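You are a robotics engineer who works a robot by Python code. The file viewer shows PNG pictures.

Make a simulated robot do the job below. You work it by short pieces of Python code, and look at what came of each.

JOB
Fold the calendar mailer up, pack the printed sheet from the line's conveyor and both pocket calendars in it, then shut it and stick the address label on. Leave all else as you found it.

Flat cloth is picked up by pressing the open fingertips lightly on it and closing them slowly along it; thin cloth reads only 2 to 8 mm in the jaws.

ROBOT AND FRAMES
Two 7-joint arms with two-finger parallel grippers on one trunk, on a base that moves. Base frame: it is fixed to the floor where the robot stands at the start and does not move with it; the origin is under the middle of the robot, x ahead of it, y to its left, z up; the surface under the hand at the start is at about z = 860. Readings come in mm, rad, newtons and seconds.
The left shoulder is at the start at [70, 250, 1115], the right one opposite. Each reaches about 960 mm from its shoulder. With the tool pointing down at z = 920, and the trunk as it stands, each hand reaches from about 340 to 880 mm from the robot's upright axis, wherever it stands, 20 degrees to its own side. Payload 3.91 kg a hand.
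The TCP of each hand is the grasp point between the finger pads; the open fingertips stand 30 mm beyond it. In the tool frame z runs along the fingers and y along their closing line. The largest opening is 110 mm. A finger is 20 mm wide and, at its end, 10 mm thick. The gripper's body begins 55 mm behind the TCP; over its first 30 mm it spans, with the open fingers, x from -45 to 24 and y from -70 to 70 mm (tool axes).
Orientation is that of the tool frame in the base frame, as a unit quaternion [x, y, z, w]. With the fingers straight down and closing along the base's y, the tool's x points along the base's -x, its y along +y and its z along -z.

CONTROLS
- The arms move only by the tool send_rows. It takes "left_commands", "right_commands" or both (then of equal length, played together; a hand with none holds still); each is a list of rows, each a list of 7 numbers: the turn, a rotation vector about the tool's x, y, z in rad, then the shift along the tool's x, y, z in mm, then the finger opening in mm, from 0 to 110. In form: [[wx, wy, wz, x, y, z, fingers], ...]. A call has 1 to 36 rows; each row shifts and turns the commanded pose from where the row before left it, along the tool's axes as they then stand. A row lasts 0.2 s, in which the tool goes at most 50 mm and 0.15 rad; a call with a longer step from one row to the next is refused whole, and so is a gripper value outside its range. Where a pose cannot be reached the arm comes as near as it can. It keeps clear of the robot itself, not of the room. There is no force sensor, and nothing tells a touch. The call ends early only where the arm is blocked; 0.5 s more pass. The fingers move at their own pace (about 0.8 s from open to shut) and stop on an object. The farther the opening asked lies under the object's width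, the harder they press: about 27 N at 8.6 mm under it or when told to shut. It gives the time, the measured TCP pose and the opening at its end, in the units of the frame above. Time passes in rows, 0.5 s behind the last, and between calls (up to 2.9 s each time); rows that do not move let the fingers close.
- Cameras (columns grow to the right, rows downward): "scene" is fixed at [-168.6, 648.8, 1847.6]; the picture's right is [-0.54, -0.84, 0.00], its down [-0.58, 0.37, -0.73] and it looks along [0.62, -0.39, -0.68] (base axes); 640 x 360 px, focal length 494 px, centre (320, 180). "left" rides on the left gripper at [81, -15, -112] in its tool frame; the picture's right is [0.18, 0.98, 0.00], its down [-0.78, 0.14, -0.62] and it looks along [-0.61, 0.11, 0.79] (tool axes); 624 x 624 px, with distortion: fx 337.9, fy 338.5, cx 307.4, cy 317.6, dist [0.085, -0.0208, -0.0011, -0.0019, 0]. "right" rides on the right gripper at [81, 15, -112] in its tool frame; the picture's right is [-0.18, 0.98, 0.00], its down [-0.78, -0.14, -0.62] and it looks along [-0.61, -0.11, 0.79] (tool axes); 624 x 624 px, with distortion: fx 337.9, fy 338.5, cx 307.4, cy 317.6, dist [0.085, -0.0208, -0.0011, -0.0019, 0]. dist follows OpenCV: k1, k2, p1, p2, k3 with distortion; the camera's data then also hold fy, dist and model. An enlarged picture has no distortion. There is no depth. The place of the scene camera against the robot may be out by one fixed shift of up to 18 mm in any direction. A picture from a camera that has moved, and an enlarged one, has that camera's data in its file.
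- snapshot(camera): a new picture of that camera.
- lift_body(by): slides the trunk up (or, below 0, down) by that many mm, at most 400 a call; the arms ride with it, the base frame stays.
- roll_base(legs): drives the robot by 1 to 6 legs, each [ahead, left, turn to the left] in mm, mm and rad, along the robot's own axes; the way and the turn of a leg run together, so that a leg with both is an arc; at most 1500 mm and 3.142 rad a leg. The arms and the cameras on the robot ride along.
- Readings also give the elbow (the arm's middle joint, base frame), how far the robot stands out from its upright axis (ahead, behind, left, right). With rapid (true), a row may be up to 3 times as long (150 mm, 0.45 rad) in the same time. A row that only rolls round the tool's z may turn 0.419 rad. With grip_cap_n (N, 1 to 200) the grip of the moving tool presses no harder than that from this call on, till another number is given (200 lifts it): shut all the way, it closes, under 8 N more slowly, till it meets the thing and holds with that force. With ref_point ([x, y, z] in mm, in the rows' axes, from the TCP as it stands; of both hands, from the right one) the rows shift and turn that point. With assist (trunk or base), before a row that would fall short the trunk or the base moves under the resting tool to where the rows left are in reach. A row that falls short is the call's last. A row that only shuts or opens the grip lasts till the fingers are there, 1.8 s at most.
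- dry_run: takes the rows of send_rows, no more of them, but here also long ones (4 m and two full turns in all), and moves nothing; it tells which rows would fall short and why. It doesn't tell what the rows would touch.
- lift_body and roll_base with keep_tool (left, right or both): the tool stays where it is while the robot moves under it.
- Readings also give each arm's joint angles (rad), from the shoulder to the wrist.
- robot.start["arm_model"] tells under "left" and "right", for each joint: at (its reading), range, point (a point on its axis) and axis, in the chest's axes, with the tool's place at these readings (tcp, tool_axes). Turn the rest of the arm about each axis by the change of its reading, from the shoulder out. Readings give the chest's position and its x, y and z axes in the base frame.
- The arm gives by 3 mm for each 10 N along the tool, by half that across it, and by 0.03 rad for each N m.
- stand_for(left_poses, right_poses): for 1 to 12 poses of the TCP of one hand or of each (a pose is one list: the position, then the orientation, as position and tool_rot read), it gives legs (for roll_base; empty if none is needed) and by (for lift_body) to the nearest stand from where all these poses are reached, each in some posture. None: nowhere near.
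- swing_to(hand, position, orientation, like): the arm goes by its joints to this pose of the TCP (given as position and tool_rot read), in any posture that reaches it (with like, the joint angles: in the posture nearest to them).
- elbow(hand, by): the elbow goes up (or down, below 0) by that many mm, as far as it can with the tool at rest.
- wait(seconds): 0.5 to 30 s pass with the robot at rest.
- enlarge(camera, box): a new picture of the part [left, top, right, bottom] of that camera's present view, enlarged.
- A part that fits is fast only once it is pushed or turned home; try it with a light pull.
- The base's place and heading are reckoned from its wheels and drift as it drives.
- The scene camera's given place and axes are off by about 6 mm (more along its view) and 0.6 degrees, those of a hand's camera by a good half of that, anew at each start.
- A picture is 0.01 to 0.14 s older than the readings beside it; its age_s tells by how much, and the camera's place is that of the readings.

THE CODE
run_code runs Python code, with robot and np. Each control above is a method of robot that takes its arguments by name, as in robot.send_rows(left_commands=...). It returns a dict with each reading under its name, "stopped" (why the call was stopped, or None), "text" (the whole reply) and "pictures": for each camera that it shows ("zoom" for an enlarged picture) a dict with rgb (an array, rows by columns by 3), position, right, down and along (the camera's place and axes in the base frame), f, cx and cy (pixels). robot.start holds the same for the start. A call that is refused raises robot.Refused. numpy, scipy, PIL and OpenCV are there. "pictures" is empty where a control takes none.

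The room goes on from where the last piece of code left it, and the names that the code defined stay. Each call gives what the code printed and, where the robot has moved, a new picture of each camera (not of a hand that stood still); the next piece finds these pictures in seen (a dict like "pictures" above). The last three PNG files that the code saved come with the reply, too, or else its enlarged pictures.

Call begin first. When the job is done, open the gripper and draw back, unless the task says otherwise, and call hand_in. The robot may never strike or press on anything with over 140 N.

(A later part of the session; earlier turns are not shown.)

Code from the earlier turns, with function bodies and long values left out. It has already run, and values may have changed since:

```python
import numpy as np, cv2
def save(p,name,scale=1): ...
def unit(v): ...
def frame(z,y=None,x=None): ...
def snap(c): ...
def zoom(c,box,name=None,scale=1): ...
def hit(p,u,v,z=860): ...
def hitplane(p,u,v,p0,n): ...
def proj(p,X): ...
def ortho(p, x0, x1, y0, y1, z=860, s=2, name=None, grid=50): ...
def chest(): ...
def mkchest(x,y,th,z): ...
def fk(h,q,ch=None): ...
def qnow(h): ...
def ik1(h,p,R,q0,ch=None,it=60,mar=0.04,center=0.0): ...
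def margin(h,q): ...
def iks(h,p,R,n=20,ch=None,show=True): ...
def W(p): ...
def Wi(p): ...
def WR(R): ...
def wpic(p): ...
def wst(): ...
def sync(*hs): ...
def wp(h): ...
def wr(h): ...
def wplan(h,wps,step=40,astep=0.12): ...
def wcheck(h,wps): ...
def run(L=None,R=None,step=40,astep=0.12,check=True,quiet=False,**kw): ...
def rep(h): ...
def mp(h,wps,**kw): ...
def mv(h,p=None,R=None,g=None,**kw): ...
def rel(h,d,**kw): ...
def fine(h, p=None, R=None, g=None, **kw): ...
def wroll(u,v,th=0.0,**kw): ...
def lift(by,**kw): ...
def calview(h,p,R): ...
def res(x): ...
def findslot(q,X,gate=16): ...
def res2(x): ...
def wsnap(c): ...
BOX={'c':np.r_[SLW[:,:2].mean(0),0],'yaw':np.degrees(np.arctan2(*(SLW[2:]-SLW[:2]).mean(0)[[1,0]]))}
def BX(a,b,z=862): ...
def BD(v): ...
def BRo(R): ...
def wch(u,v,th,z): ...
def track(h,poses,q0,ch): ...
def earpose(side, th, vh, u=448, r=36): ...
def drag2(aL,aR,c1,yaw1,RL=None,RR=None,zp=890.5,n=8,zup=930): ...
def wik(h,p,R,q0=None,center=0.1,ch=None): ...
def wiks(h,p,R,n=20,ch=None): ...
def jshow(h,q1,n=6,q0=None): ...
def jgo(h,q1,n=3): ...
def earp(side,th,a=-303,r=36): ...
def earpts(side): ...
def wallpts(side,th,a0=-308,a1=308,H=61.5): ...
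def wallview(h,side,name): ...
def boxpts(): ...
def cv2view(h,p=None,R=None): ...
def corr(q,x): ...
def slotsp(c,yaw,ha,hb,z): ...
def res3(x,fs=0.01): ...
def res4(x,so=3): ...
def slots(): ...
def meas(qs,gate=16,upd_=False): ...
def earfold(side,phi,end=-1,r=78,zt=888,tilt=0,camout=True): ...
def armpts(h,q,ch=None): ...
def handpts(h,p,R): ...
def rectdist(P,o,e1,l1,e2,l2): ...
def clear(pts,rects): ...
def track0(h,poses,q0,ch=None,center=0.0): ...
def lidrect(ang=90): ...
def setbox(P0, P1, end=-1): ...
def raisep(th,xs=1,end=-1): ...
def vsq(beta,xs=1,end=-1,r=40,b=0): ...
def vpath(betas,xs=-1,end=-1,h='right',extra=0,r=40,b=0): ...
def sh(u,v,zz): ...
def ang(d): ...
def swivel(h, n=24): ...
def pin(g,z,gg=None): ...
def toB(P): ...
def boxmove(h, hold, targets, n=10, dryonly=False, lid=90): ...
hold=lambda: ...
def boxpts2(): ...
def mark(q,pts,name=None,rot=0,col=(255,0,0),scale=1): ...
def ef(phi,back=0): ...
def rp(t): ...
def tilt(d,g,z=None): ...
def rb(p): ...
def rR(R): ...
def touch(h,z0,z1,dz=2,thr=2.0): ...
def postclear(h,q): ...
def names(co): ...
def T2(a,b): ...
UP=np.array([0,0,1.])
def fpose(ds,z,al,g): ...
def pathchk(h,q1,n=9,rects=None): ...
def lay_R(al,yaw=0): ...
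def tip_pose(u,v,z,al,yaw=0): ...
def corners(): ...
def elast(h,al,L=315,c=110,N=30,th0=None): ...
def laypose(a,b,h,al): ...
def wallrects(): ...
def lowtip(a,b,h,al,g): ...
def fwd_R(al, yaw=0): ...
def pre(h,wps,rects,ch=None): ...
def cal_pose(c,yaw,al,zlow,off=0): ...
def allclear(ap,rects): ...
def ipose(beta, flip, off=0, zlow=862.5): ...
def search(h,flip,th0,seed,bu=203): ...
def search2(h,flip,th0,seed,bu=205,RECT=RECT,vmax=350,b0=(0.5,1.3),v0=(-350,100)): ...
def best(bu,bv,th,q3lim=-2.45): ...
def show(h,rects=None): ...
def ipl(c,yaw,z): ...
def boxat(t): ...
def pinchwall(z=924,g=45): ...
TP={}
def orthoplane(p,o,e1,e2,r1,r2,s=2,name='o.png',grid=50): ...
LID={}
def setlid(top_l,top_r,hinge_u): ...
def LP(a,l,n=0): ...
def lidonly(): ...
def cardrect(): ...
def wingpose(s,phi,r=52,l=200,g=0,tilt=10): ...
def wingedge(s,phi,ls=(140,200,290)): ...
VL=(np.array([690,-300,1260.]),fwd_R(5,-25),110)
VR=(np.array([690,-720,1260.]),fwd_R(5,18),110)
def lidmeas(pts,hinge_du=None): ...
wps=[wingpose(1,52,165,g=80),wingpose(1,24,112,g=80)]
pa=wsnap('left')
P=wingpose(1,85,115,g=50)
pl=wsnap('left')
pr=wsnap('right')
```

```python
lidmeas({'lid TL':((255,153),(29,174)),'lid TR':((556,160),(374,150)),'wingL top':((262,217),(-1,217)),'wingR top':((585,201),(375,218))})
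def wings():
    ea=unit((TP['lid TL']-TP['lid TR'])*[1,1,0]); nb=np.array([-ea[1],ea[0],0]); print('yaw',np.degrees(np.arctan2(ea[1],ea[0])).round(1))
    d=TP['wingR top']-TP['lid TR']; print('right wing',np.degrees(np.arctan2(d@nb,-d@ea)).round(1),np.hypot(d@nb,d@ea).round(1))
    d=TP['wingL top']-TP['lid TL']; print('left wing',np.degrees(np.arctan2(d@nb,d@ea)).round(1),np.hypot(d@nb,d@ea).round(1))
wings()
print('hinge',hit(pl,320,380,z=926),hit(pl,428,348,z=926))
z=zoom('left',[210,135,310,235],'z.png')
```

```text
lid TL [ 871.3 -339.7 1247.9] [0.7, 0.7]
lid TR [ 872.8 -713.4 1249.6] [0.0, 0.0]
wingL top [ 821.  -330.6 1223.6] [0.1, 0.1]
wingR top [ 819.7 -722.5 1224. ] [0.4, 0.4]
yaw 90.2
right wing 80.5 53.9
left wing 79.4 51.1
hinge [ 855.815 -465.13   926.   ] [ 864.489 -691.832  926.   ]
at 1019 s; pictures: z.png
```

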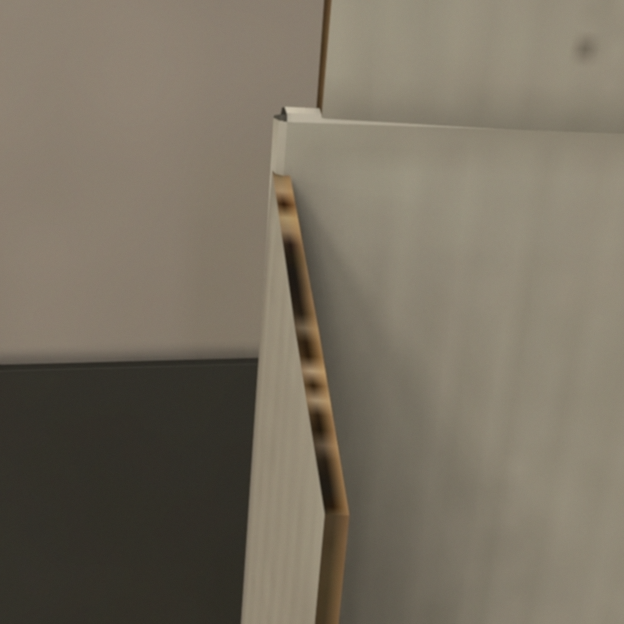

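```python
setlid(TP['lid TL'],TP['lid TR'],863.0)
def refold(h,s,phi0,phimax,rest):
    mp(h,[wingpose(s,phi0,120,g=50),wingpose(s,phi0,52,g=44)],step=25)
    P=wingpose(s,phi0,52); fine(h,P[0],P[1],40)
    mv(h,g=16,quiet=True); mv(h,g=0)
    mp(h,[wingpose(s,f) for f in list(range(phi0+5,phimax,5))+[phimax]],astep=0.06); show(h,lidonly())
    mp(h,[wingpose(s,f) for f in list(range(phimax-5,rest,-5))+[rest]],astep=0.08)
    mv(h,g=50,quiet=True)
    P=wingpose(s,rest,120,g=50); mv(h,P[0],P[1],80,step=25)
mv('left',np.array([690,-230,1200.]),fwd_R(10,-30),110)
refold('right',-1,81,132,87)
mv('right',np.array([690,-820,1200.]),fwd_R(10,30),110)
refold('left',1,80,134,87)
mp('right',[VR]); mp('left',[VL])
pl=wsnap('left'); pr=wsnap('right')
```

```text
lid yaw 90.2 lean -1.6 L 322.9 [ 863.  -526.6  926. ]
left [ 688.  -229.6 1199.6] err [-2.   0.4 -0.4] aerr [-0.005 -0.007 -0.002] gap 110.1 t 1020.7
right [ 820.1 -720.8 1127.7] err [0.5 2.1 0.4] aerr [0.003 0.004 0.007] gap 43.6 t 1023.4
right [ 820.2 -724.5 1127.2] err [ 0.6 -1.6 -0.1] aerr [-0.004  0.001 -0.004] gap 39.9 t 1025.1
right [ 820.1 -724.3 1127.1] err [ 0.6 -1.4 -0.2] aerr [-0.005  0.004 -0.002] gap 2.3 t 1026.6
right [ 832.7 -680.3 1126.8] err [ 0.6 -0.4 -0.2] aerr [-0.001 -0.002  0.008] gap 2.3 t 1031.2
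right [ 0.72  0.22 -0.9   1.67 -0.72 -1.78 -1.91] elb [ 489. -849. 1049.] (36, 'body') chest 1341
right [ 819.3 -718.3 1127.8] err [ 0.4 -0.7  0.5] aerr [-0.003 -0.005  0.005] gap 2.3 t 1035.1
right [ 753.1 -723.1 1128.5] err [ 2.  -1.7 -0.7] aerr [-0.008  0.001  0.003] gap 79.5 t 1037.0
right [ 690.4 -820.4 1198.4] err [ 0.4 -0.4 -1.6] aerr [-0.007  0.     0.007] gap 109.4 t 1038.3
left [ 816.9 -329.2 1127.3] err [-1.2  0.5 -0. ] aerr [-0.003 -0.008 -0.004] gap 43.7 t 1041.1
left [ 817.  -330.3 1127.5] err [-1.1 -0.6  0.2] aerr [-0.003 -0.008  0.001] gap 40.0 t 1042.3
left [ 817.2 -329.8 1128.2] err [-0.9 -0.   0.9] aerr [ 0.001 -0.006  0.004] gap 2.3 t 1043.5
left [ 831.1 -376.6 1127.2] err [-0.9 -1.7  0.3] aerr [-0.001 -0.009 -0.01 ] gap 2.3 t 1048.2
left [ 0.61  0.08 -0.74  1.63 -0.91 -1.68 -2.01] elb [ 458. -257. 1022.] (34, 'body') chest 1340
left [ 815.6 -337.7 1127.9] err [-1.8 -1.6  0.6] aerr [-0.001 -0.006  0.002] gap 2.3 t 1052.3
left [ 749.  -334.9 1129.4] err [-0.5 -2.1  0.2] aerr [ 0.    -0.007  0.003] gap 80.3 t 1054.2
right [ 692.2 -718.2 1256.7] err [ 2.2  1.8 -3.3] aerr [-0.009  0.002 -0.002] gap 109.4 t 1055.2
left [ 692.1 -299.6 1261.7] err [2.1 0.4 1.7] aerr [ 0.005 -0.001  0.004] gap 110.1 t 1056.6
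at 1057 s; pictures: scene, right, left
```

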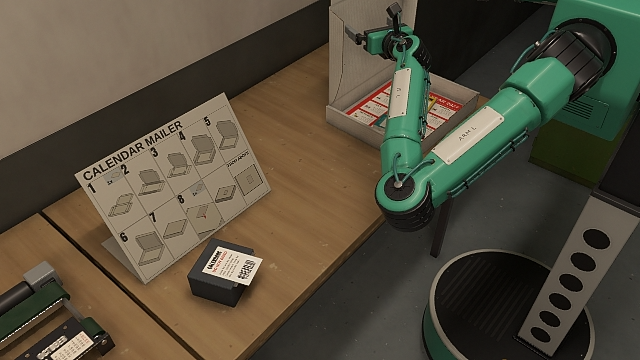

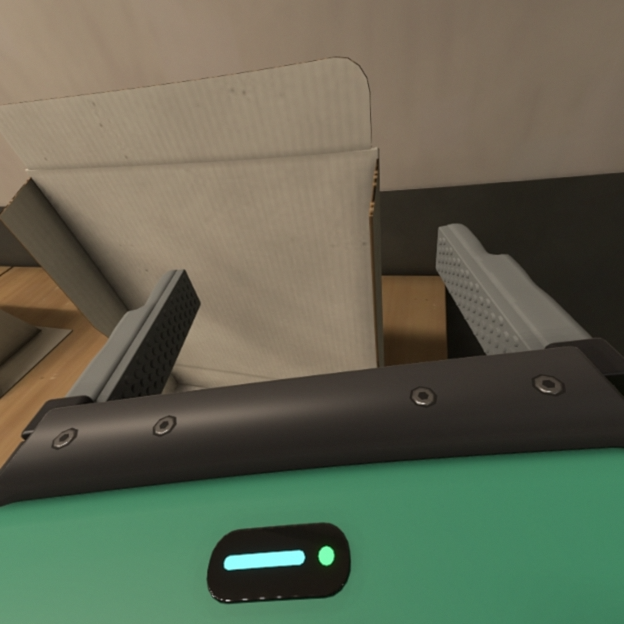

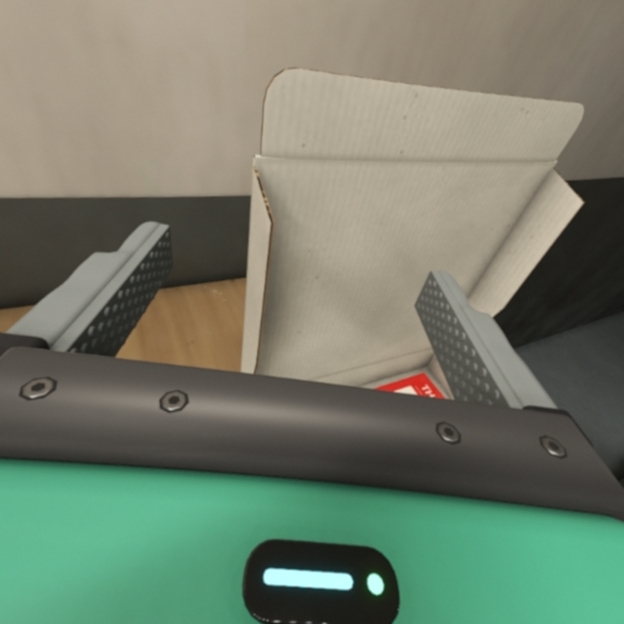

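```python
lidmeas({'lid TL':((255,156),(27,170)),'lid TR':((556,160),(377,148)),'wingL top':((271,223),(-1,214)),'wingR top':((584,203),(371,216))})
wings()
setlid(TP['lid TL'],TP['lid TR'],863.0)
def flappose(phi,a=0,r=55,g=0,lean=0,sx=1,sweep=0):
    # lid leaned by `lean` (deg, + toward the front) about its hinge; flap folded by phi
    th=np.radians(lean); e=LID['e']*np.cos(th)+LID['n']*np.sin(th); n=LID['n']*np.cos(th)-LID['e']*np.sin(th)
    ph=np.radians(phi); d=e*np.cos(ph)+n*np.sin(ph); sw=np.radians(sweep)
    z=-d*np.cos(sw)+LID['ea']*np.sin(sw)
    return (LID['h']+LID['ea']*a+e*LID['L']-n*1.5+d*r,frame(z,x=LID['ea']*sx),g)
for cz in (1340,1450):
  for sx in (1,-1):
    for sweep in (0,25):
        print('chest',cz,'sx',sx,'sweep',sweep)
        ch=wch(149,-529,0.01,cz)
        seq=[flappose(60,-40,150,sx=sx,sweep=sweep),flappose(20,-40,110,sx=sx,sweep=sweep)]+[flappose(f,-40,sx=sx,sweep=sweep) for f in (10,40,70,100,125)]
        for q,e,a in track0('right',[w[:2] for w in seq],qnow('right'),ch):
            ap=armpts('right',q,ch); print('  ',q.round(2),round(e,1),round(a,2),ap[6][0].round(0),clear(ap,lidonly()))
```

```text
lid TL [ 872.6 -339.5 1248.6] [0.2, 0.2]
lid TR [ 876.8 -713.1 1249.9] [0.2, 0.2]
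wingL top [ 820.1 -336.4 1223.9] [1.2, 1.2]
wingR top [ 821.7 -717.5 1224.1] [0.7, 0.7]
yaw 90.7
right wing 86.0 55.3
left wing 86.0 52.5
lid yaw 90.7 lean -2.1 L 323.4 [ 863.  -526.4  926. ]
chest 1340 sx 1 sweep 0
   [ 2.06  0.44 -1.84  2.07  0.92 -1.4  -2.96] 0.3 0.0 [ 555. -930. 1511.] (175, 'body')
   [ 2.62  0.69 -2.23  1.78  1.46 -1.15 -2.96] 275.7 0.94 [  396. -1022.  1610.] (240, 'body')
   [ 2.41  0.64 -2.23  1.7   1.63 -1.21 -2.96] 233.8 0.92 [  458. -1004.  1578.] (144, 'body')
   [ 2.44  0.05 -2.53  1.76  1.48 -0.61 -2.96] 19.9 0.12 [ 495. -786. 1637.] (67, 'body')
   [ 2.37  0.03 -2.53  1.92  0.7  -0.94 -2.32] 0.0 0.0 [ 516. -779. 1616.] (88, 'body')
   [ 2.06  0.04 -2.53  1.92  0.18 -1.6  -2.16] 0.0 0.0 [ 585. -779. 1517.] (96, 'body')
   [ 1.79  0.05 -2.52  1.69 -0.26 -1.94 -2.25] 0.0 0.0 [ 620. -785. 1412.] (52, 'body')
chest 1340 sx 1 sweep 25
   [ 2.15  0.62 -2.    2.13  0.8  -0.8  -2.96] 0.0 0.0 [ 512. -995. 1519.] (155, 'body')
   [ 2.48  0.24 -2.53  1.85  1.53 -0.2  -2.96] 62.4 0.38 [ 479. -862. 1639.] (78, 'body')
   [ 2.36  0.21 -2.53  1.8   1.61 -0.21 -2.96] 80.7 0.46 [ 513. -851. 1610.] (40, 'body')
   [ 2.39  0.26 -2.53  1.8   1.27 -0.21 -2.96] 15.0 0.09 [ 504. -867. 1614.] (46, 'body')
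   [ 2.06  0.52 -2.19  1.97  0.29 -0.72 -2.65] 0.0 0.0 [ 547. -960. 1497.] (68, 'body')
   [ 1.75  0.54 -2.14  1.96 -0.48 -1.1  -2.55] 0.0 0.0 [ 576. -966. 1394.] (76, 'body')
   [ 1.58  0.46 -2.18  1.75 -0.98 -1.34 -2.5 ] 0.1 0.0 [ 593. -940. 1334.] (36, 'body')
chest 1340 sx -1 sweep 0
   [ 0.81 -0.21 -0.47  2.07 -0.3  -1.96 -1.25] 0.1 0.0 [ 519. -685. 1085.] (175, 'body')
   [ 1.22 -0.36 -0.05  1.19 -0.21 -1.97 -1.36] 75.7 0.16 [ 583. -633. 1234.] (62, 'body')
   [ 1.44 -0.36  0.11  0.67 -0.22 -1.97 -1.34] 75.4 0.01 [ 599. -636. 1312.] (37, 'body')
   [ 0.92 -0.36 -0.19  1.65 -0.32 -1.97 -1.41] 0.5 0.0 [ 534. -631. 1132.] (66, 'body')
   [ 0.61 -0.26 -0.37  1.92 -0.41 -1.46 -1.33] 0.0 0.0 [ 462. -667. 1037.] (88, 'body')
   [ 0.37 -0.15 -0.46  1.92 -0.73 -0.75 -1.02] 0.0 0.0 [ 385. -710.  980.] (96, 'body')
   [ 0.33 -0.08 -0.47  1.69 -1.87 -0.45  0.13] 0.0 0.0 [ 374. -735.  971.] (52, 'body')
chest 1340 sx -1 sweep 25
   [ 0.85  0.11 -0.46  2.13  0.42 -1.72 -0.99] 0.1 0.0 [ 539. -811. 1093.] (163, 'body')
   [ 1.25  0.09 -0.46  1.43  0.93 -1.96 -0.8 ] 0.0 0.0 [ 611. -803. 1233.] (99, 'body')
   [ 1.24  0.07 -0.46  1.25  0.97 -1.96 -0.84] 0.1 0.0 [ 610. -793. 1229.] (43, 'body')
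   [ 1.04  0.19 -0.54  1.71  0.73 -1.67 -0.89] 0.1 0.0 [ 576. -841. 1156.] (55, 'body')
   [ 0.81  0.29 -0.62  1.97  0.36 -1.23 -0.97] 0.0 0.0 [ 519. -881. 1087.] (77, 'body')
   [ 0.56  0.3  -0.64  1.96 -0.13 -0.62 -0.98] 0.0 0.0 [ 445. -885. 1022.] (84, 'body')
   [ 0.36  0.07 -0.4   1.75 -0.57  0.05 -1.02] 0.0 0.0 [ 384. -799.  973.] (43, 'body')
chest 1450 sx 1 sweep 0
   [ 1.7   0.46 -1.77  2.1   0.59 -1.52 -2.96] 0.0 0.0 [ 592. -934. 1495.] (175, 'body')
   [ 2.44  0.21 -2.53  1.73  1.58 -0.69 -2.96] 92.6 0.52 [ 492. -850. 1741.] (150, 'body')
   [ 2.38  0.32 -2.53  1.65  1.59 -0.78 -2.96] 172.6 0.76 [ 502. -891. 1717.] (127, 'body')
   [ 2.24  0.05 -2.53  1.7   1.38 -0.63 -2.96] 2.5 0.02 [ 550. -785. 1686.] (67, 'body')
   [ 2.09  0.04 -2.53  1.88  0.51 -1.12 -2.25] 0.1 0.0 [ 580. -781. 1637.] (88, 'body')
   [ 1.77  0.05 -2.53  1.78 -0.   -1.69 -2.19] 0.0 0.0 [ 621. -784. 1517.] (96, 'body')
   [ 1.52  0.05 -2.52  1.48 -0.41 -1.95 -2.25] 0.1 0.0 [ 625. -782. 1415.] (52, 'body')
chest 1450 sx 1 sweep 25
   [ 1.76  0.66 -1.88  2.15  0.48 -0.93 -2.95] 0.1 0.0 [  551. -1006.  1508.] (155, 'body')
   [ 2.3   0.24 -2.53  1.81  1.43 -0.2  -2.96] 44.6 0.27 [ 529. -862. 1699.] (85, 'body')
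   [ 2.18  0.23 -2.53  1.75  1.46 -0.19 -2.96] 60.5 0.37 [ 558. -856. 1661.] (32, 'body')
   [ 2.18  0.26 -2.52  1.73  1.13 -0.21 -2.94] 0.1 0.0 [ 554. -869. 1662.] (46, 'body')
   [ 1.74  0.54 -2.1   1.92  0.04 -0.81 -2.66] 0.0 0.0 [ 576. -968. 1500.] (68, 'body')
   [ 1.46  0.53 -2.07  1.82 -0.71 -1.11 -2.55] 0.0 0.0 [ 579. -962. 1401.] (76, 'body')
   [ 1.31  0.43 -2.1   1.55 -1.18 -1.35 -2.45] 0.1 0.0 [ 583. -928. 1346.] (36, 'body')
chest 1450 sx -1 sweep 0
   [ 0.59 -0.05 -0.59  2.1  -0.27 -1.76 -1.08] 0.1 0.0 [ 463. -747. 1130.] (175, 'body')
   [ 0.94 -0.36 -0.11  1.41 -0.26 -1.97 -1.39] 40.2 0.12 [ 539. -633. 1249.] (79, 'body')
   [ 1.03 -0.36 -0.02  1.12 -0.24 -1.97 -1.38] 38.8 0.07 [ 556. -634. 1277.] (29, 'body')
   [ 0.69 -0.33 -0.23  1.68 -0.32 -1.79 -1.39] 0.2 0.0 [ 481. -642. 1174.] (66, 'body')
   [ 0.4  -0.22 -0.39  1.88 -0.45 -1.21 -1.26] 0.1 0.0 [ 394. -684. 1099.] (88, 'body')
   [ 0.17 -0.23 -0.35  1.78 -0.98 -0.43 -0.85] 0.0 0.0 [ 312. -682. 1071.] (96, 'body')
   [ 0.17 -0.36 -0.13  1.48 -0.05  0.46 -1.91] 0.0 0.0 [ 308. -635. 1086.] (52, 'body')
chest 1450 sx -1 sweep 25
   [ 0.59  0.17 -0.5   2.15  0.32 -1.49 -1.04] 0.0 0.0 [ 463. -835. 1132.] (163, 'body')
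   [ 0.99  0.01 -0.34  1.53  0.69 -1.94 -0.96] 0.0 0.0 [ 571. -772. 1247.] (99, 'body')
   [ 1.   -0.01 -0.33  1.31  0.72 -1.93 -0.99] 0.1 0.0 [ 574. -765. 1253.] (43, 'body')
   [ 0.76  0.09 -0.42  1.73  0.52 -1.6  -1.08] 0.1 0.0 [ 516. -803. 1175.] (55, 'body')
   [ 0.51  0.17 -0.5   1.92  0.24 -1.06 -1.19] 0.0 0.0 [ 436. -837. 1114.] (77, 'body')
   [ 0.3   0.16 -0.49  1.83 -0.09 -0.34 -1.27] 0.0 0.0 [ 363. -832. 1077.] (84, 'body')
   [ 0.25  0.02 -0.36  1.55 -0.28  0.33 -1.39] 0.0 0.0 [ 345. -780. 1068.] (43, 'body')
at 1057 s; pictures: none, as the robot has not moved
```

```python
mv('left',np.array([690,-230,1200.]),fwd_R(5,-35),110)
lift(110); sync('left','right')
FP=lambda f,r=55,g=0,lean=0: flappose(f,0,r,g,lean,-1,30)
def lidwings():
    return lidonly()+[(LP(s*188,0),LID['e'],315,LID['n'],55) for s in (1,-1)]
wps=[FP(65,170,80),FP(35,135,80),FP(24,112,80)]
pre('right',wps+[FP(18,65),FP(8)]+[FP(f) for f in (30,60,90,110,126)],lidwings())
mp('right',wps); show('right',lidwings())
pr=wsnap('right'); mark(pr,[LP(a,l) for a in (-100,-50,0,50,100) for l in (323,379)],'m.png')
```

```text
left [ 689.8 -230.3 1199.3] err [-0.2 -0.3 -0.7] aerr [-0.     0.     0.002] gap 110.1 t 1058.3
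chest z 1450.0
   [ 0.53  0.13 -0.55  2.18  0.27 -1.37 -1.08] 0.0 0.0 elb [ 438. -814. 1116.] (162, 'cam') low 1046
   [ 0.87 -0.01 -0.38  1.76  0.59 -1.78 -0.99] 0.1 0.0 elb [ 537. -761. 1206.] (127, 'body') low 1136
   [ 0.95 -0.05 -0.34  1.55  0.67 -1.85 -0.98] 0.1 0.0 elb [ 555. -748. 1234.] (98, 'cam') low 1164
   [ 0.95 -0.05 -0.33  1.4   0.68 -1.81 -1.01] 0.0 0.0 elb [ 556. -745. 1235.] (50, 'body') low 1165
   [ 1.02 -0.08 -0.3   1.22  0.73 -1.88 -0.99] 0.0 0.0 elb [ 570. -735. 1260.] (35, 'cam') low 1190
   [ 0.85 -0.02 -0.38  1.56  0.61 -1.67 -1.07] 0.0 0.0 elb [ 532. -760. 1200.] (45, 'body') low 1130
   [ 0.6   0.08 -0.47  1.82  0.38 -1.21 -1.22] 0.0 0.0 elb [ 461. -795. 1132.] (60, 'cam') low 1062
   [ 0.4   0.13 -0.53  1.83  0.14 -0.56 -1.37] 0.2 0.0 elb [ 390. -818. 1090.] (49, 'cam') low 1020
   [ 0.33  0.12 -0.53  1.68  0.   -0.06 -1.46] 0.0 0.0 elb [ 367. -813. 1079.] (39, 'cam') low 1009
   [ 0.34  0.08 -0.5   1.48 -0.08  0.34 -1.55] 0.0 0.0 elb [ 371. -796. 1080.] (27, 'cam') low 1010
right [ 836.4 -528.4 1354. ] err [ 2.  -1.7  0.9] aerr [-0.002  0.002  0.001] gap 79.5 t 1065.8
right [ 0.95 -0.03 -0.35  1.57  0.68 -1.85 -0.96] elb [ 555. -754. 1235.] (101, 'cam') chest 1452
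at 1066 s; pictures: scene, right, left, m.png
```

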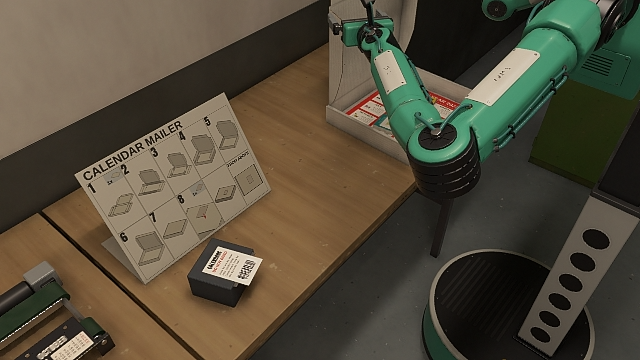

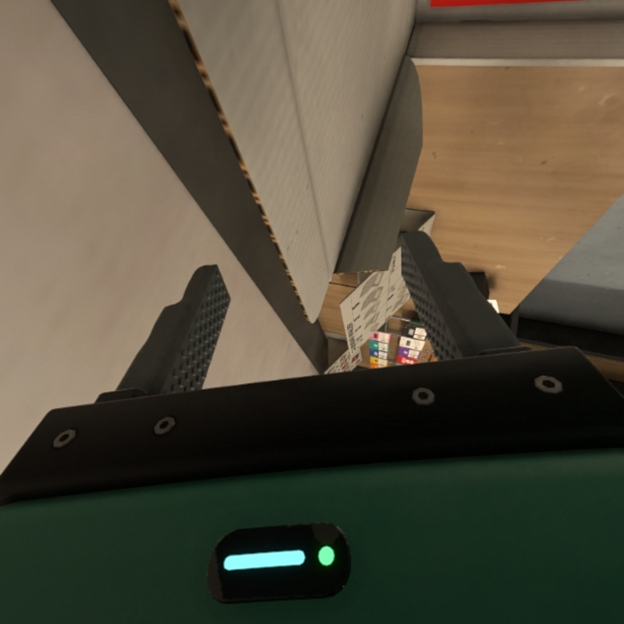

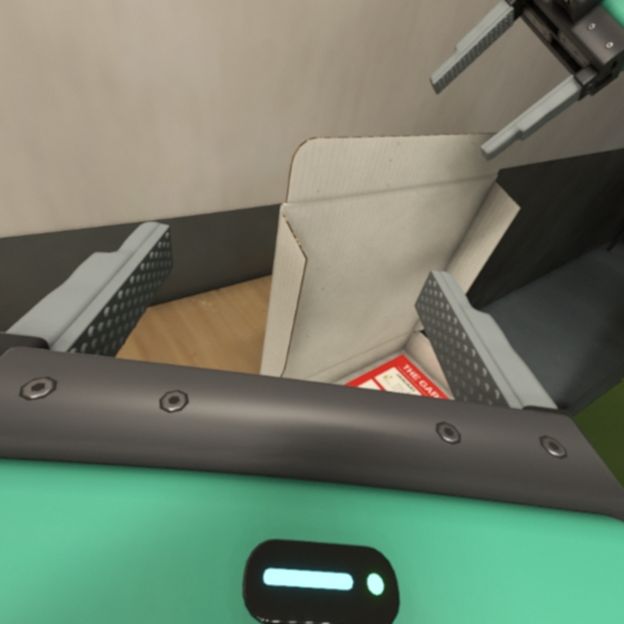

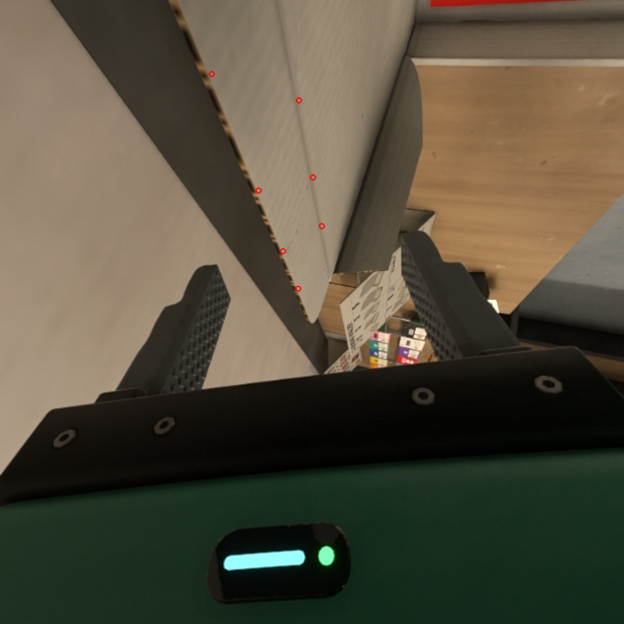

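```python
FP=lambda f,r=55,g=0,lean=0: flappose(f,30,r,g,lean,-1,28)
mp('right',[FP(18,66,70),FP(7,55,44)],step=15)
P=FP(7); fine('right',P[0],P[1],40)
mv('right',g=16,quiet=True); mv('right',g=0)
mp('right',[FP(f) for f in range(10,91,5)],astep=0.06); show('right',lidwings())
pl=wsnap('left'); save(pl,'l.png')
```

```text
right [ 870.5 -497.5 1304. ] err [-0.6 -1.2  0. ] aerr [0.007 0.002 0.001] gap 43.4 t 1067.6
right [ 869.3 -495.4 1304.7] err [-1.8  0.9  0.7] aerr [-0.001 -0.005 -0.002] gap 40.6 t 1069.5
right [ 869.4 -495.5 1304.2] err [-1.7  0.9  0.2] aerr [-0.004  0.003 -0.001] gap 2.3 t 1070.6
right [ 820.3 -496.8 1251. ] err [-0.6  0.1 -0.2] aerr [-0.003  0.013 -0.005] gap 2.3 t 1078.4
right [ 0.44  0.12 -0.63  1.81 -0.09 -0.6  -1.13] elb [ 403. -809. 1098.] (78, 'cam') chest 1452
at 1078 s; pictures: scene, right, l.png
```

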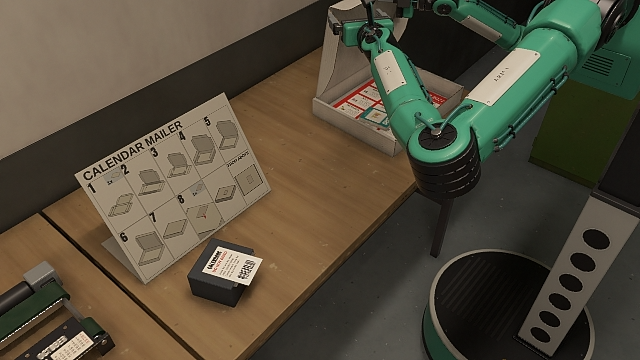

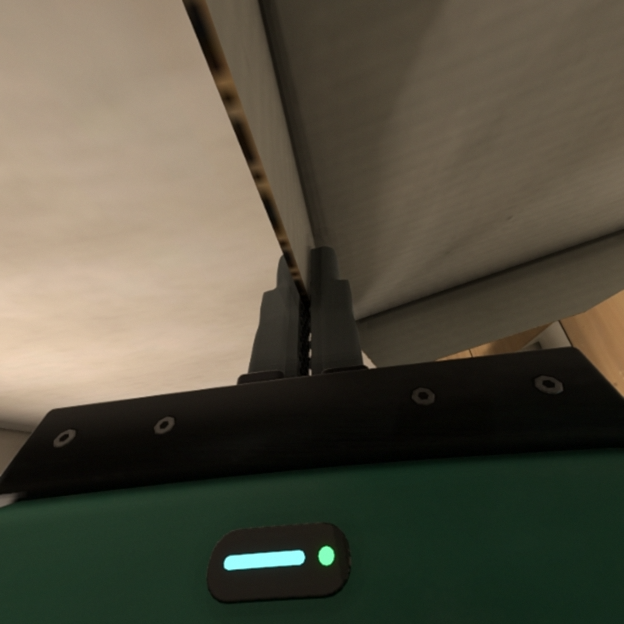

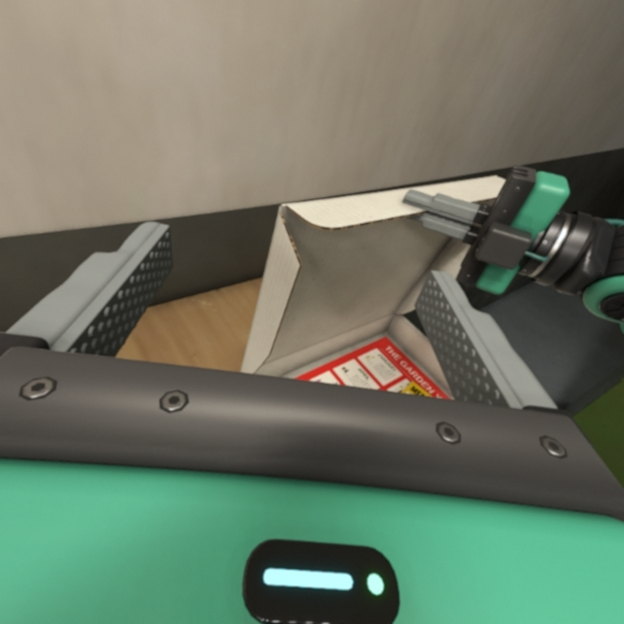

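```python
pl=wsnap('left'); ps=wpic(snap('scene'))
print('hinge L',hit(pl,258,372,z=926),'R',hit(pl,393,315,z=926))
print('floor back R',hit(pl,387,333,z=863))
print('TL',hitplane(pl,283,205,LP(188,0),LID['ea']))
print('scene rear-left bottom',hit(ps,312,114,z=860),'front-left bottom',hit(ps,392,157,z=860),'tops',hit(ps,313,98,z=926),hit(ps,397,139,z=926))
zoom('scene',[290,0,490,170],'z.png')
```

```text
hinge L [ 911.396 -366.756  926.   ] R [ 919.973 -707.309  926.   ]
floor back R [ 919.945 -719.194  863.   ]
TL [ 867.405 -338.372 1250.602]
scene rear-left bottom [ 942.926 -380.13   860.   ] front-left bottom [ 607.206 -364.831  860.   ] tops [ 938.528 -381.203  926.   ] [ 603.804 -374.824  926.   ]
at 1078 s; pictures: z.png
```

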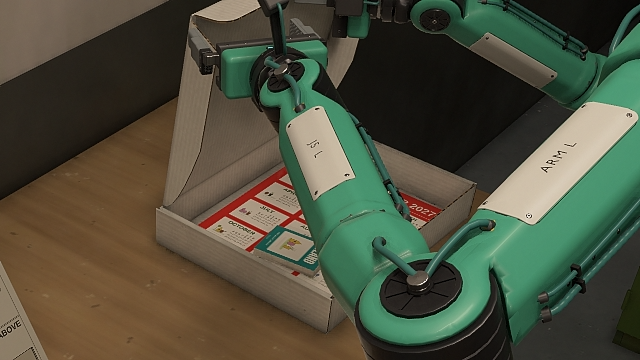

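```python
def FP2(f,r=55,g=0,dz=-5,du=0):
    P=FP(f,r,g); return (P[0]+np.array([du,0,dz]),P[1],g)
P=FP2(90); mv('right',P[0],P[1],0)
mp('right',[FP2(f) for f in range(95,111,5)],astep=0.05)
pl=wsnap('left'); save(pl,'l.png')
zoom('scene',[290,0,490,170],'z.png')
```

```text
right [ 819.  -495.5 1246.9] err [-1.9  1.4  0.7] aerr [-0.002  0.004 -0.008] gap 2.3 t 1079.5
right [ 822.3 -495.9 1228.3] err [-1.3  0.9  1.1] aerr [-0.002  0.003  0.   ] gap 2.3 t 1081.7
at 1082 s; pictures: scene, right, l.png, z.png
```

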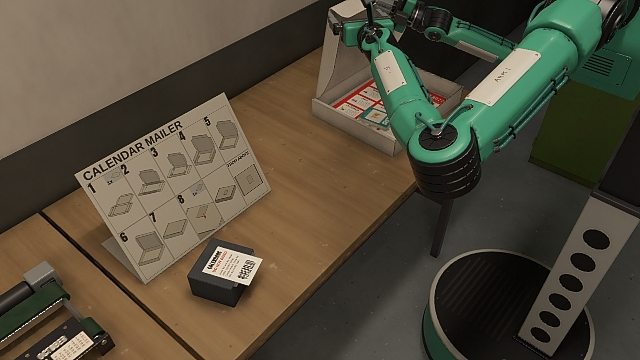

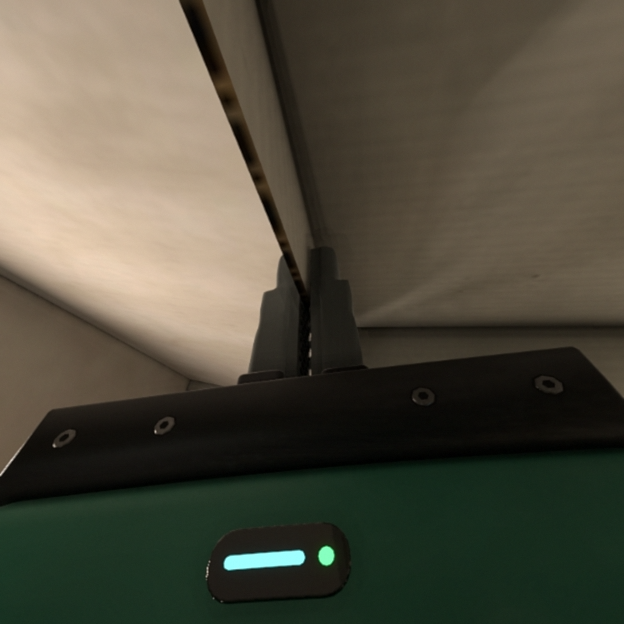

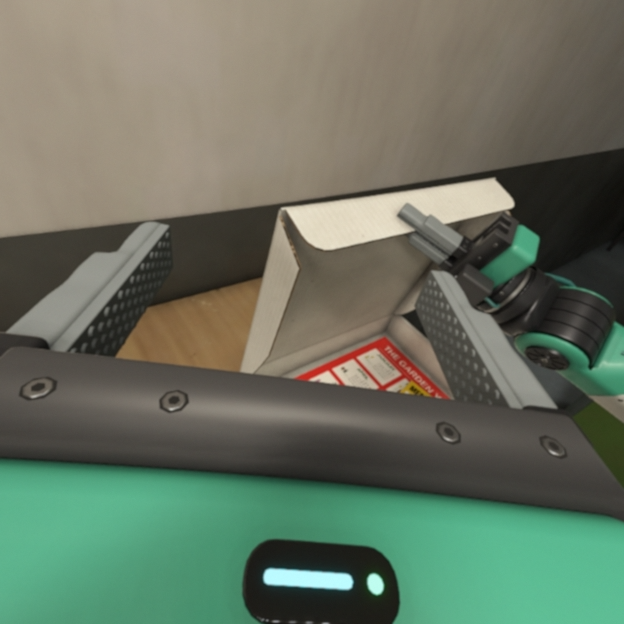

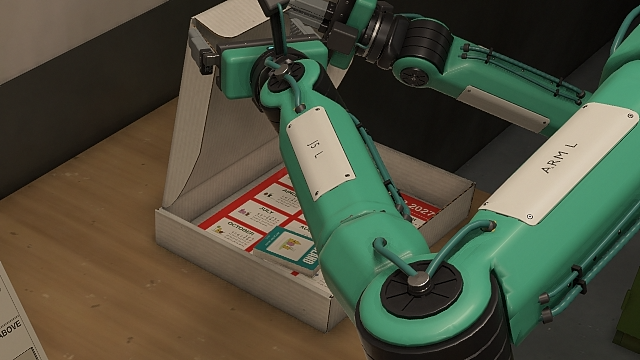

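```python
LID0=dict(LID)
LR=[(np.array([918.,-714,926]),np.array([0,1.,0]),376,unit(np.array([-44,0,320.])),323)]
LR+=[(np.array([918.,vv,926]),unit(np.array([-44,0,320.])),315,unit(np.array([-320,0,-44.])),55) for vv in(-714,-338)]
seq=[FP2(f) for f in (115,120,125,129,133)]
pre('right',seq,LR)
mp('right',seq,astep=0.05); show('right',LR)
pl=wsnap('left'); save(pl,'l.png')
mp('right',[FP2(f) for f in range(128,87,-5)],astep=0.07)
mv('right',g=50)
P=FP2(88,130); mv('right',P[0],P[1],70,step=20)
VL2=(np.array([690,-290,1270.]),fwd_R(5,-22),110); VR2=(np.array([690,-730,1270.]),fwd_R(5,18),110)
pre('right',[VR2],LR)
mp('right',[VR2]); mp('left',[VL2])
pl=wsnap('left'); pr=wsnap('right')
```

```text
[ 0.29 -0.03 -0.46  1.57 -0.42  0.09 -1.22] 0.0 0.0 elb [ 352. -755. 1075.] (68, 'cam') low 1005
   [ 0.28 -0.07 -0.41  1.51 -0.45  0.23 -1.27] 0.0 0.0 elb [ 348. -740. 1076.] (65, 'cam') low 1006
   [ 0.29 -0.11 -0.36  1.44 -0.47  0.37 -1.32] 0.0 0.0 elb [ 349. -726. 1077.] (59, 'body') low 1007
   [ 0.3  -0.13 -0.33  1.38 -0.48  0.48 -1.37] 0.0 0.0 elb [ 353. -717. 1080.] (52, 'body') low 1010
   [ 0.31 -0.15 -0.3   1.32 -0.48  0.59 -1.42] 0.0 0.0 elb [ 359. -710. 1084.] (44, 'body') low 1014
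right [ 831.9 -496.  1209.3] err [-2.4  0.8  1.2] aerr [-0.002  0.002  0.002] gap 2.3 t 1084.4
right [ 0.3  -0.14 -0.31  1.34 -0.47  0.57 -1.42] elb [ 356. -715. 1081.] (49, 'body') chest 1452
right [ 820.1 -494.  1247.7] err [-0.9  2.9 -0.4] aerr [-0.001 -0.002 -0.005] gap 2.4 t 1088.5
right [ 819.6 -493.9 1247.7] err [-1.4  3.  -0.4] aerr [-0.002  0.001 -0.004] gap 49.5 t 1089.2
right [ 744.  -495.5 1251.6] err [-2.2  2.3 -1.8] aerr [ 0.001 -0.004 -0.005] gap 69.8 t 1090.5
   [ 0.45  1.03 -0.88  2.35 -0.37 -0.81 -1.8 ] 0.0 0.0 elb [  329. -1110.  1260.] (186, 'body') low 1190
right [ 688.8 -728.4 1269.3] err [-1.2  1.6 -0.7] aerr [-0.001 -0.001  0.001] gap 109.9 t 1094.4
left [ 692.7 -290.  1271.2] err [2.7 0.  1.2] aerr [-0.002 -0.005 -0.004] gap 110.1 t 1095.4
at 1095 s; pictures: scene, right, left, l.png
```

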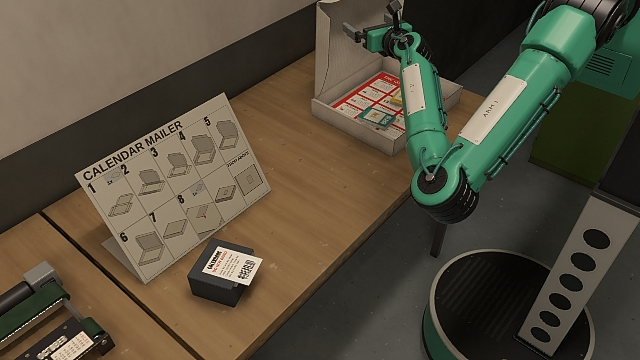

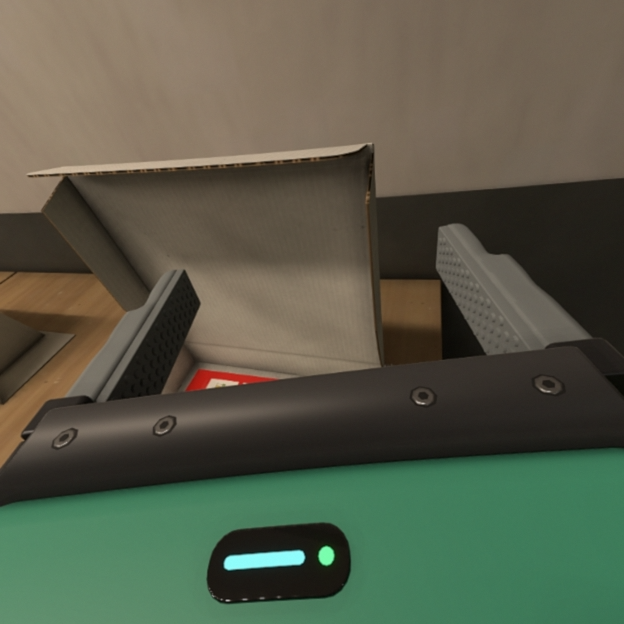

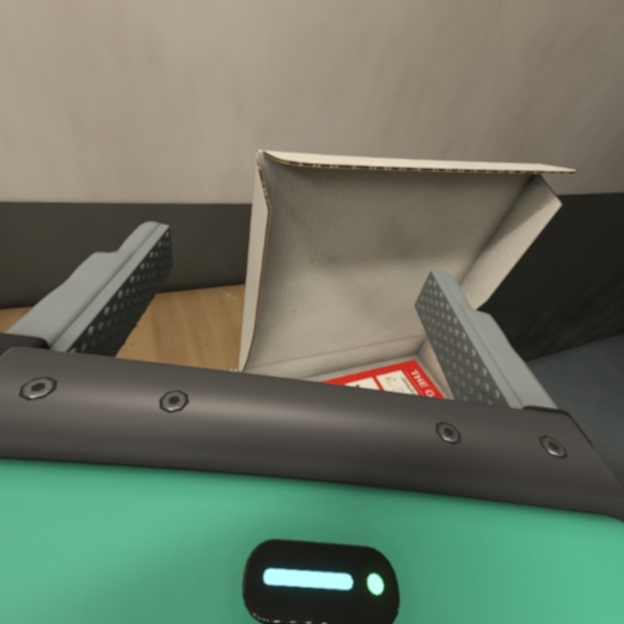

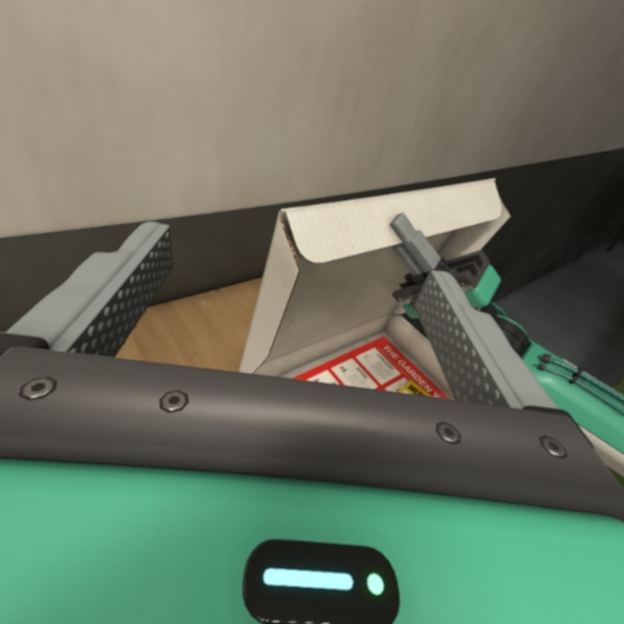

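```python
lidmeas({'wingL top':((271,208),(41,212)),'wingR top':((562,204),(367,200))})
TL=hitplane(pl,260,151,np.array([0,TP['wingL top'][1]-3.5,0]),np.array([0,1.,0])); TR=hitplane(pr,373,145,np.array([0,TP['wingR top'][1]+3.5,0]),np.array([0,1.,0]))
print('TL,TR by v',TL,TR)
HLm=[hit(pl,*px,z=926) for px in [(246,370),(330,353),(420,336)]]+[hit(pr,*px,z=926) for px in [(200,345),(300,352),(378,362)]]
print(np.round(HLm,1))
zoom('left',[225,130,345,250],'z1.png'); zoom('right',[290,120,400,230],'z2.png')
```

```text
wingL top [ 863.7 -336.1 1220.9] [2.2, 2.2]
wingR top [ 867.5 -714.5 1223.6] [0.9, 0.9]
TL,TR by v [ 918.617 -339.586 1248.264] [ 921.983 -710.973 1248.095]
[[ 921.7 -348.1  926. ]
 [ 924.9 -496.1  926. ]
 [ 927.3 -693.5  926. ]
 [ 924.1 -377.5  926. ]
 [ 936.4 -572.3  926. ]
 [ 936.1 -704.   926. ]]
at 1095 s; pictures: z1.png, z2.png
```

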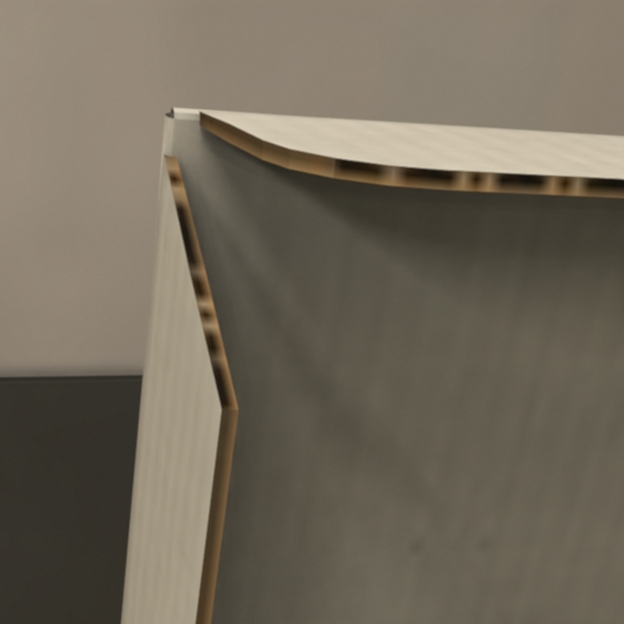

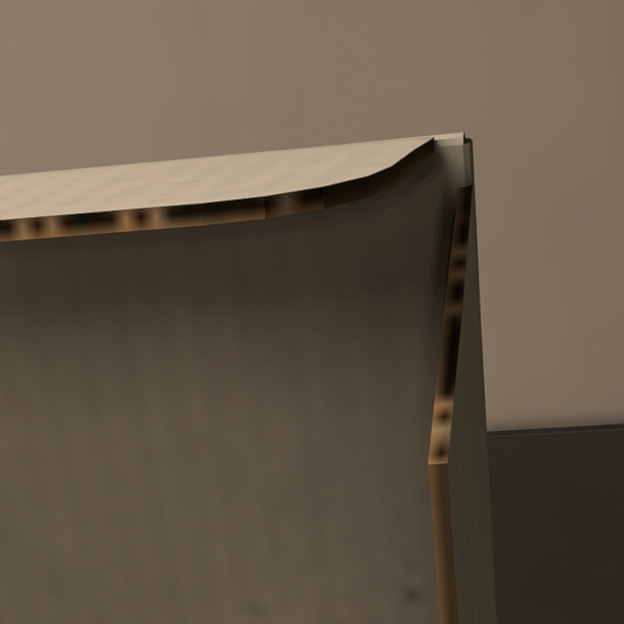

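```python
setlid(TL,TR,926.0)
def flapang(p,px):
    best=None
    for phi in np.arange(55,110,0.25):
        ph=np.radians(phi); d=LID['e']*np.cos(ph)+LID['n']*np.sin(ph)
        X=np.array([LP(a,LID['L'],-1.5)+d*56 for a in np.linspace(-180,180,361)])
        e=np.linalg.norm(np.asarray(proj(p,X)).reshape(-1,2)-px,axis=1).min()
        if best is None or e<best[0]: best=(e,phi)
    return best
print(flapang(pl,np.array([225+480*120/624,130+181*120/624])),flapang(pr,np.array([290+100*110/624,120+224*110/624])))
```

```text
lid yaw 90.5 lean 1.0 L 322.2 [ 926.  -525.2  926. ]
(np.float64(0.31618096955191427), np.float64(77.5)) (np.float64(0.4380528254043562), np.float64(77.5))
at 1095 s; pictures: none, as the robot has not moved
```

```python
BOX['c']=np.array([762.,-526.5,0]); BOX['yaw']=90.5
P=(np.array([560,-570,1040.]),fwd_R(35,0.5),110)
pre('right',[P],lidwings()+wallrects()); mp('right',[P])
pr=wsnap('right')
ortho(pr,540,800,-760,-300,z=924,s=2.4,name='o.png')
```

```text
[ 0.18  0.41 -1.19  2.12 -0.58 -1.47 -1.92] 0.0 0.0 elb [ 297. -920. 1085.] (157, 'body') low 1015
right [ 555.7 -567.6 1037.8] err [-4.3  2.4 -2.2] aerr [ 0.002 -0.003 -0.007] gap 109.9 t 1097.6
at 1098 s; pictures: scene, right, o.png
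```

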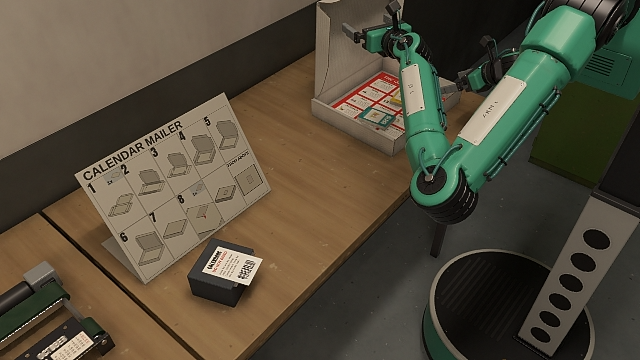

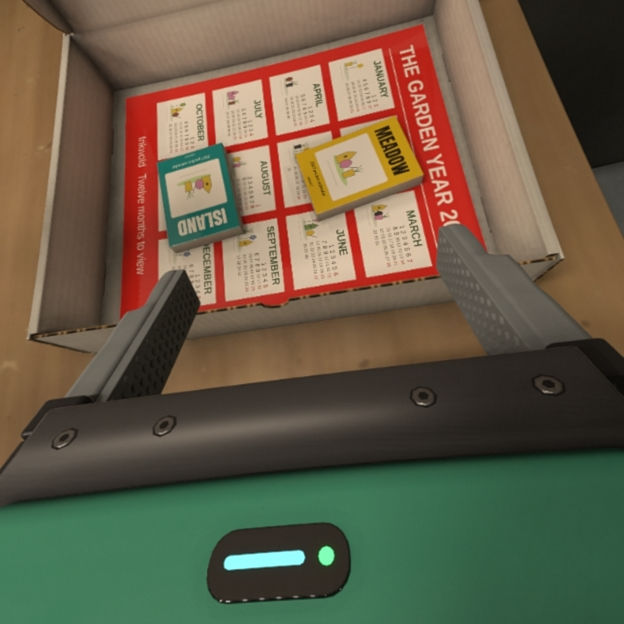

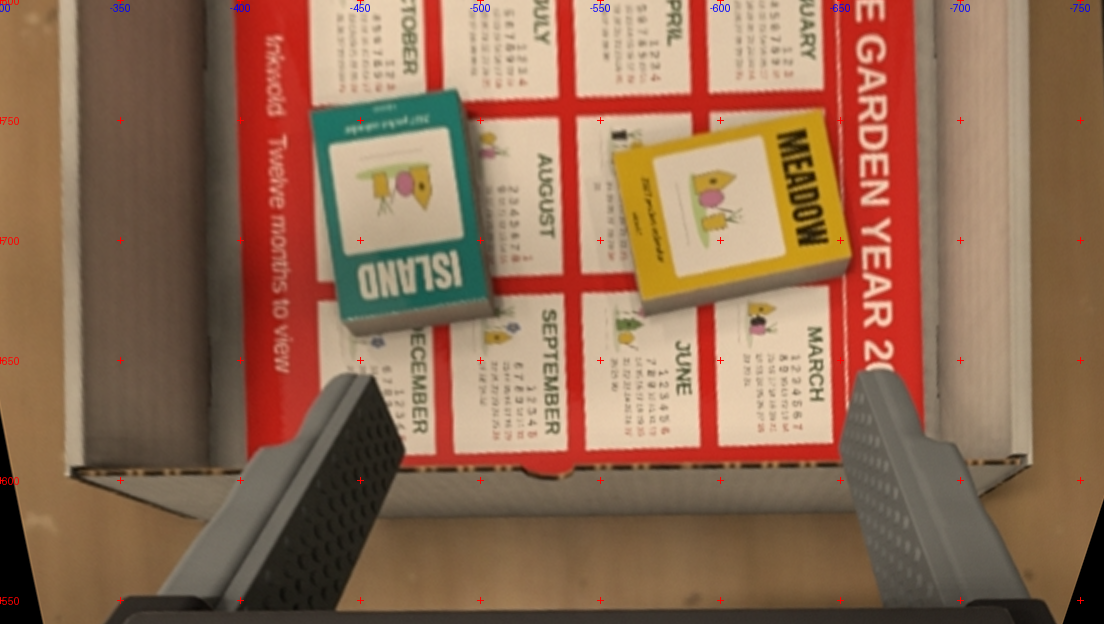

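```python
print('hinge',[hit(pr,*px,z=925).round(1) for px in [(74,36),(200,7)]])
print('floor back',[hit(pr,*px,z=863).round(1) for px in [(112,92),(420,17)]],'floor sides',[np.round(hit(pr,*px,z=863),1) for px in [(102,320),(488,230)]])
print('meadow',[np.round(hit(pr,*px,z=877),0) for px in [(297,151),(397,116),(421,175),(316,214)]])
print('island',[np.round(hit(pr,*px,z=877),0) for px in [(157,163),(223,143),(240,226),(169,246)]])
BOX['c']=np.array([770.,-528,0]); BOX['yaw']=90.5
HZ=925.
def lidpt(th,a,l,n):
    t=np.radians(th)
    return BX(a,-164+l*np.cos(t)+n*np.sin(t),HZ+l*np.sin(t)-n*np.cos(t))
def Apose(th,a=75,l=280,tilt=0,off=0,g=0):
    # closed fingertips against the outside of the lid; tilt: wrist leans toward the robot
    t=np.radians(tilt); z=-UP*np.cos(t)+BD([0,-1,0])*np.sin(t); R=frame(z,x=BD([0,1,0])); M=R.as_matrix()
    nout=unit(lidpt(th,0,0,-1)-lidpt(th,0,0,0))
    tip=lidpt(th,a,l,-1.5-off)+nout*10*abs(M[:,0]@nout)
    return (tip-30*M[:,2],R,g)
def lidat(th):
    e=unit(lidpt(th,0,1,0)-lidpt(th,0,0,0)); n=unit(lidpt(th,0,0,1)-lidpt(th,0,0,0)); ph=np.radians(77.5)
    return [(lidpt(th,-188,0,0),BD([1,0,0]),376,e,323),(lidpt(th,-182,323,0),BD([1,0,0]),364,e*np.cos(ph)+n*np.sin(ph),56)]
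q=qnow('left')
seq=[(90,(np.array([760,-380,1340.]),frame([0.5,0,-0.85],x=[0,1,0]))),(90,(np.array([900,-450,1340.]),Apose(90,tilt=20)[1])),(90,Apose(90,tilt=10,off=25))]+[(th,Apose(th,tilt=10*max(0,(th-50))/40)) for th in (90,75,60,45,30,15,0)]
for th,P in seq:
    q,e,a=track0('left',[P[:2]],q)[0]; ap=armpts('left',q); print(th,P[0].round(0),q.round(2),round(e,1),ap[6][0].round(0),clear(ap,lidat(th)))
```

```text
hinge [array([ 928.4, -336.2,  925. ]), array([ 930.9, -473.9,  925. ])]
floor back [array([ 930.2, -330.7,  863. ]), array([ 939.6, -704. ,  863. ])] floor sides [array([ 634.1, -339.1,  863. ]), array([ 668.1, -717.4,  863. ])]
meadow [array([ 784., -553.,  877.]), array([ 801., -656.,  877.]), array([ 729., -667.,  877.]), array([ 707., -565.,  877.])]
island [array([ 800., -400.,  877.]), array([ 811., -474.,  877.]), array([ 708., -488.,  877.]), array([ 698., -415.,  877.])]
90 [ 760. -380. 1340.] [ 0.65 -0.36 -0.03  1.96 -0.4  -1.97 -1.7 ] 25.7 [ 459. -418. 1168.] (162, 'body')
90 [ 900. -450. 1340.] [ 1.05 -0.36  0.03  1.25 -0.32 -1.96  0.09] 0.0 [ 551. -416. 1283.] (126, 'body')
90 [ 964. -451. 1235.] [ 1.19 -0.3   0.12  0.69 -0.27 -1.71  0.16] 0.2 [ 578. -392. 1328.] (38, 'body')
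90 [ 939. -452. 1235.] [ 1.09 -0.32  0.1   0.88 -0.28 -1.8   0.13] 0.1 [ 562. -401. 1295.] (32, 'body')
75 [ 869. -452. 1228.] [ 0.92 -0.36  0.06  1.18 -0.32 -1.97  0.1 ] 11.0 [ 525. -416. 1241.] (37, 'body')
60 [ 801. -453. 1203.] [ 0.71 -0.36 -0.02  1.39 -0.3  -1.97  0.1 ] 40.5 [ 476. -418. 1183.] (35, 'body')
45 [ 741. -453. 1159.] [ 0.5  -0.36 -0.09  1.59 -0.32 -1.97  0.09] 44.6 [ 412. -420. 1134.] (36, 'body')
30 [ 694. -454. 1101.] [ 0.32 -0.36 -0.13  1.71 -0.34 -1.97  0.09] 27.8 [ 352. -421. 1105.] (49, 'body')
15 [ 664. -454. 1031.] [ 0.22 -0.36 -0.14  1.71 -0.35 -1.97  0.08] 1.5 [ 317. -421. 1093.] (80, 'body')
0 [ 653. -454.  956.] [ 0.15 -0.34 -0.12  1.61 -0.32 -1.8   0.11] 0.1 [ 291. -412. 1083.] (86, 'body')
at 1098 s; pictures: none, as the robot has not moved
```

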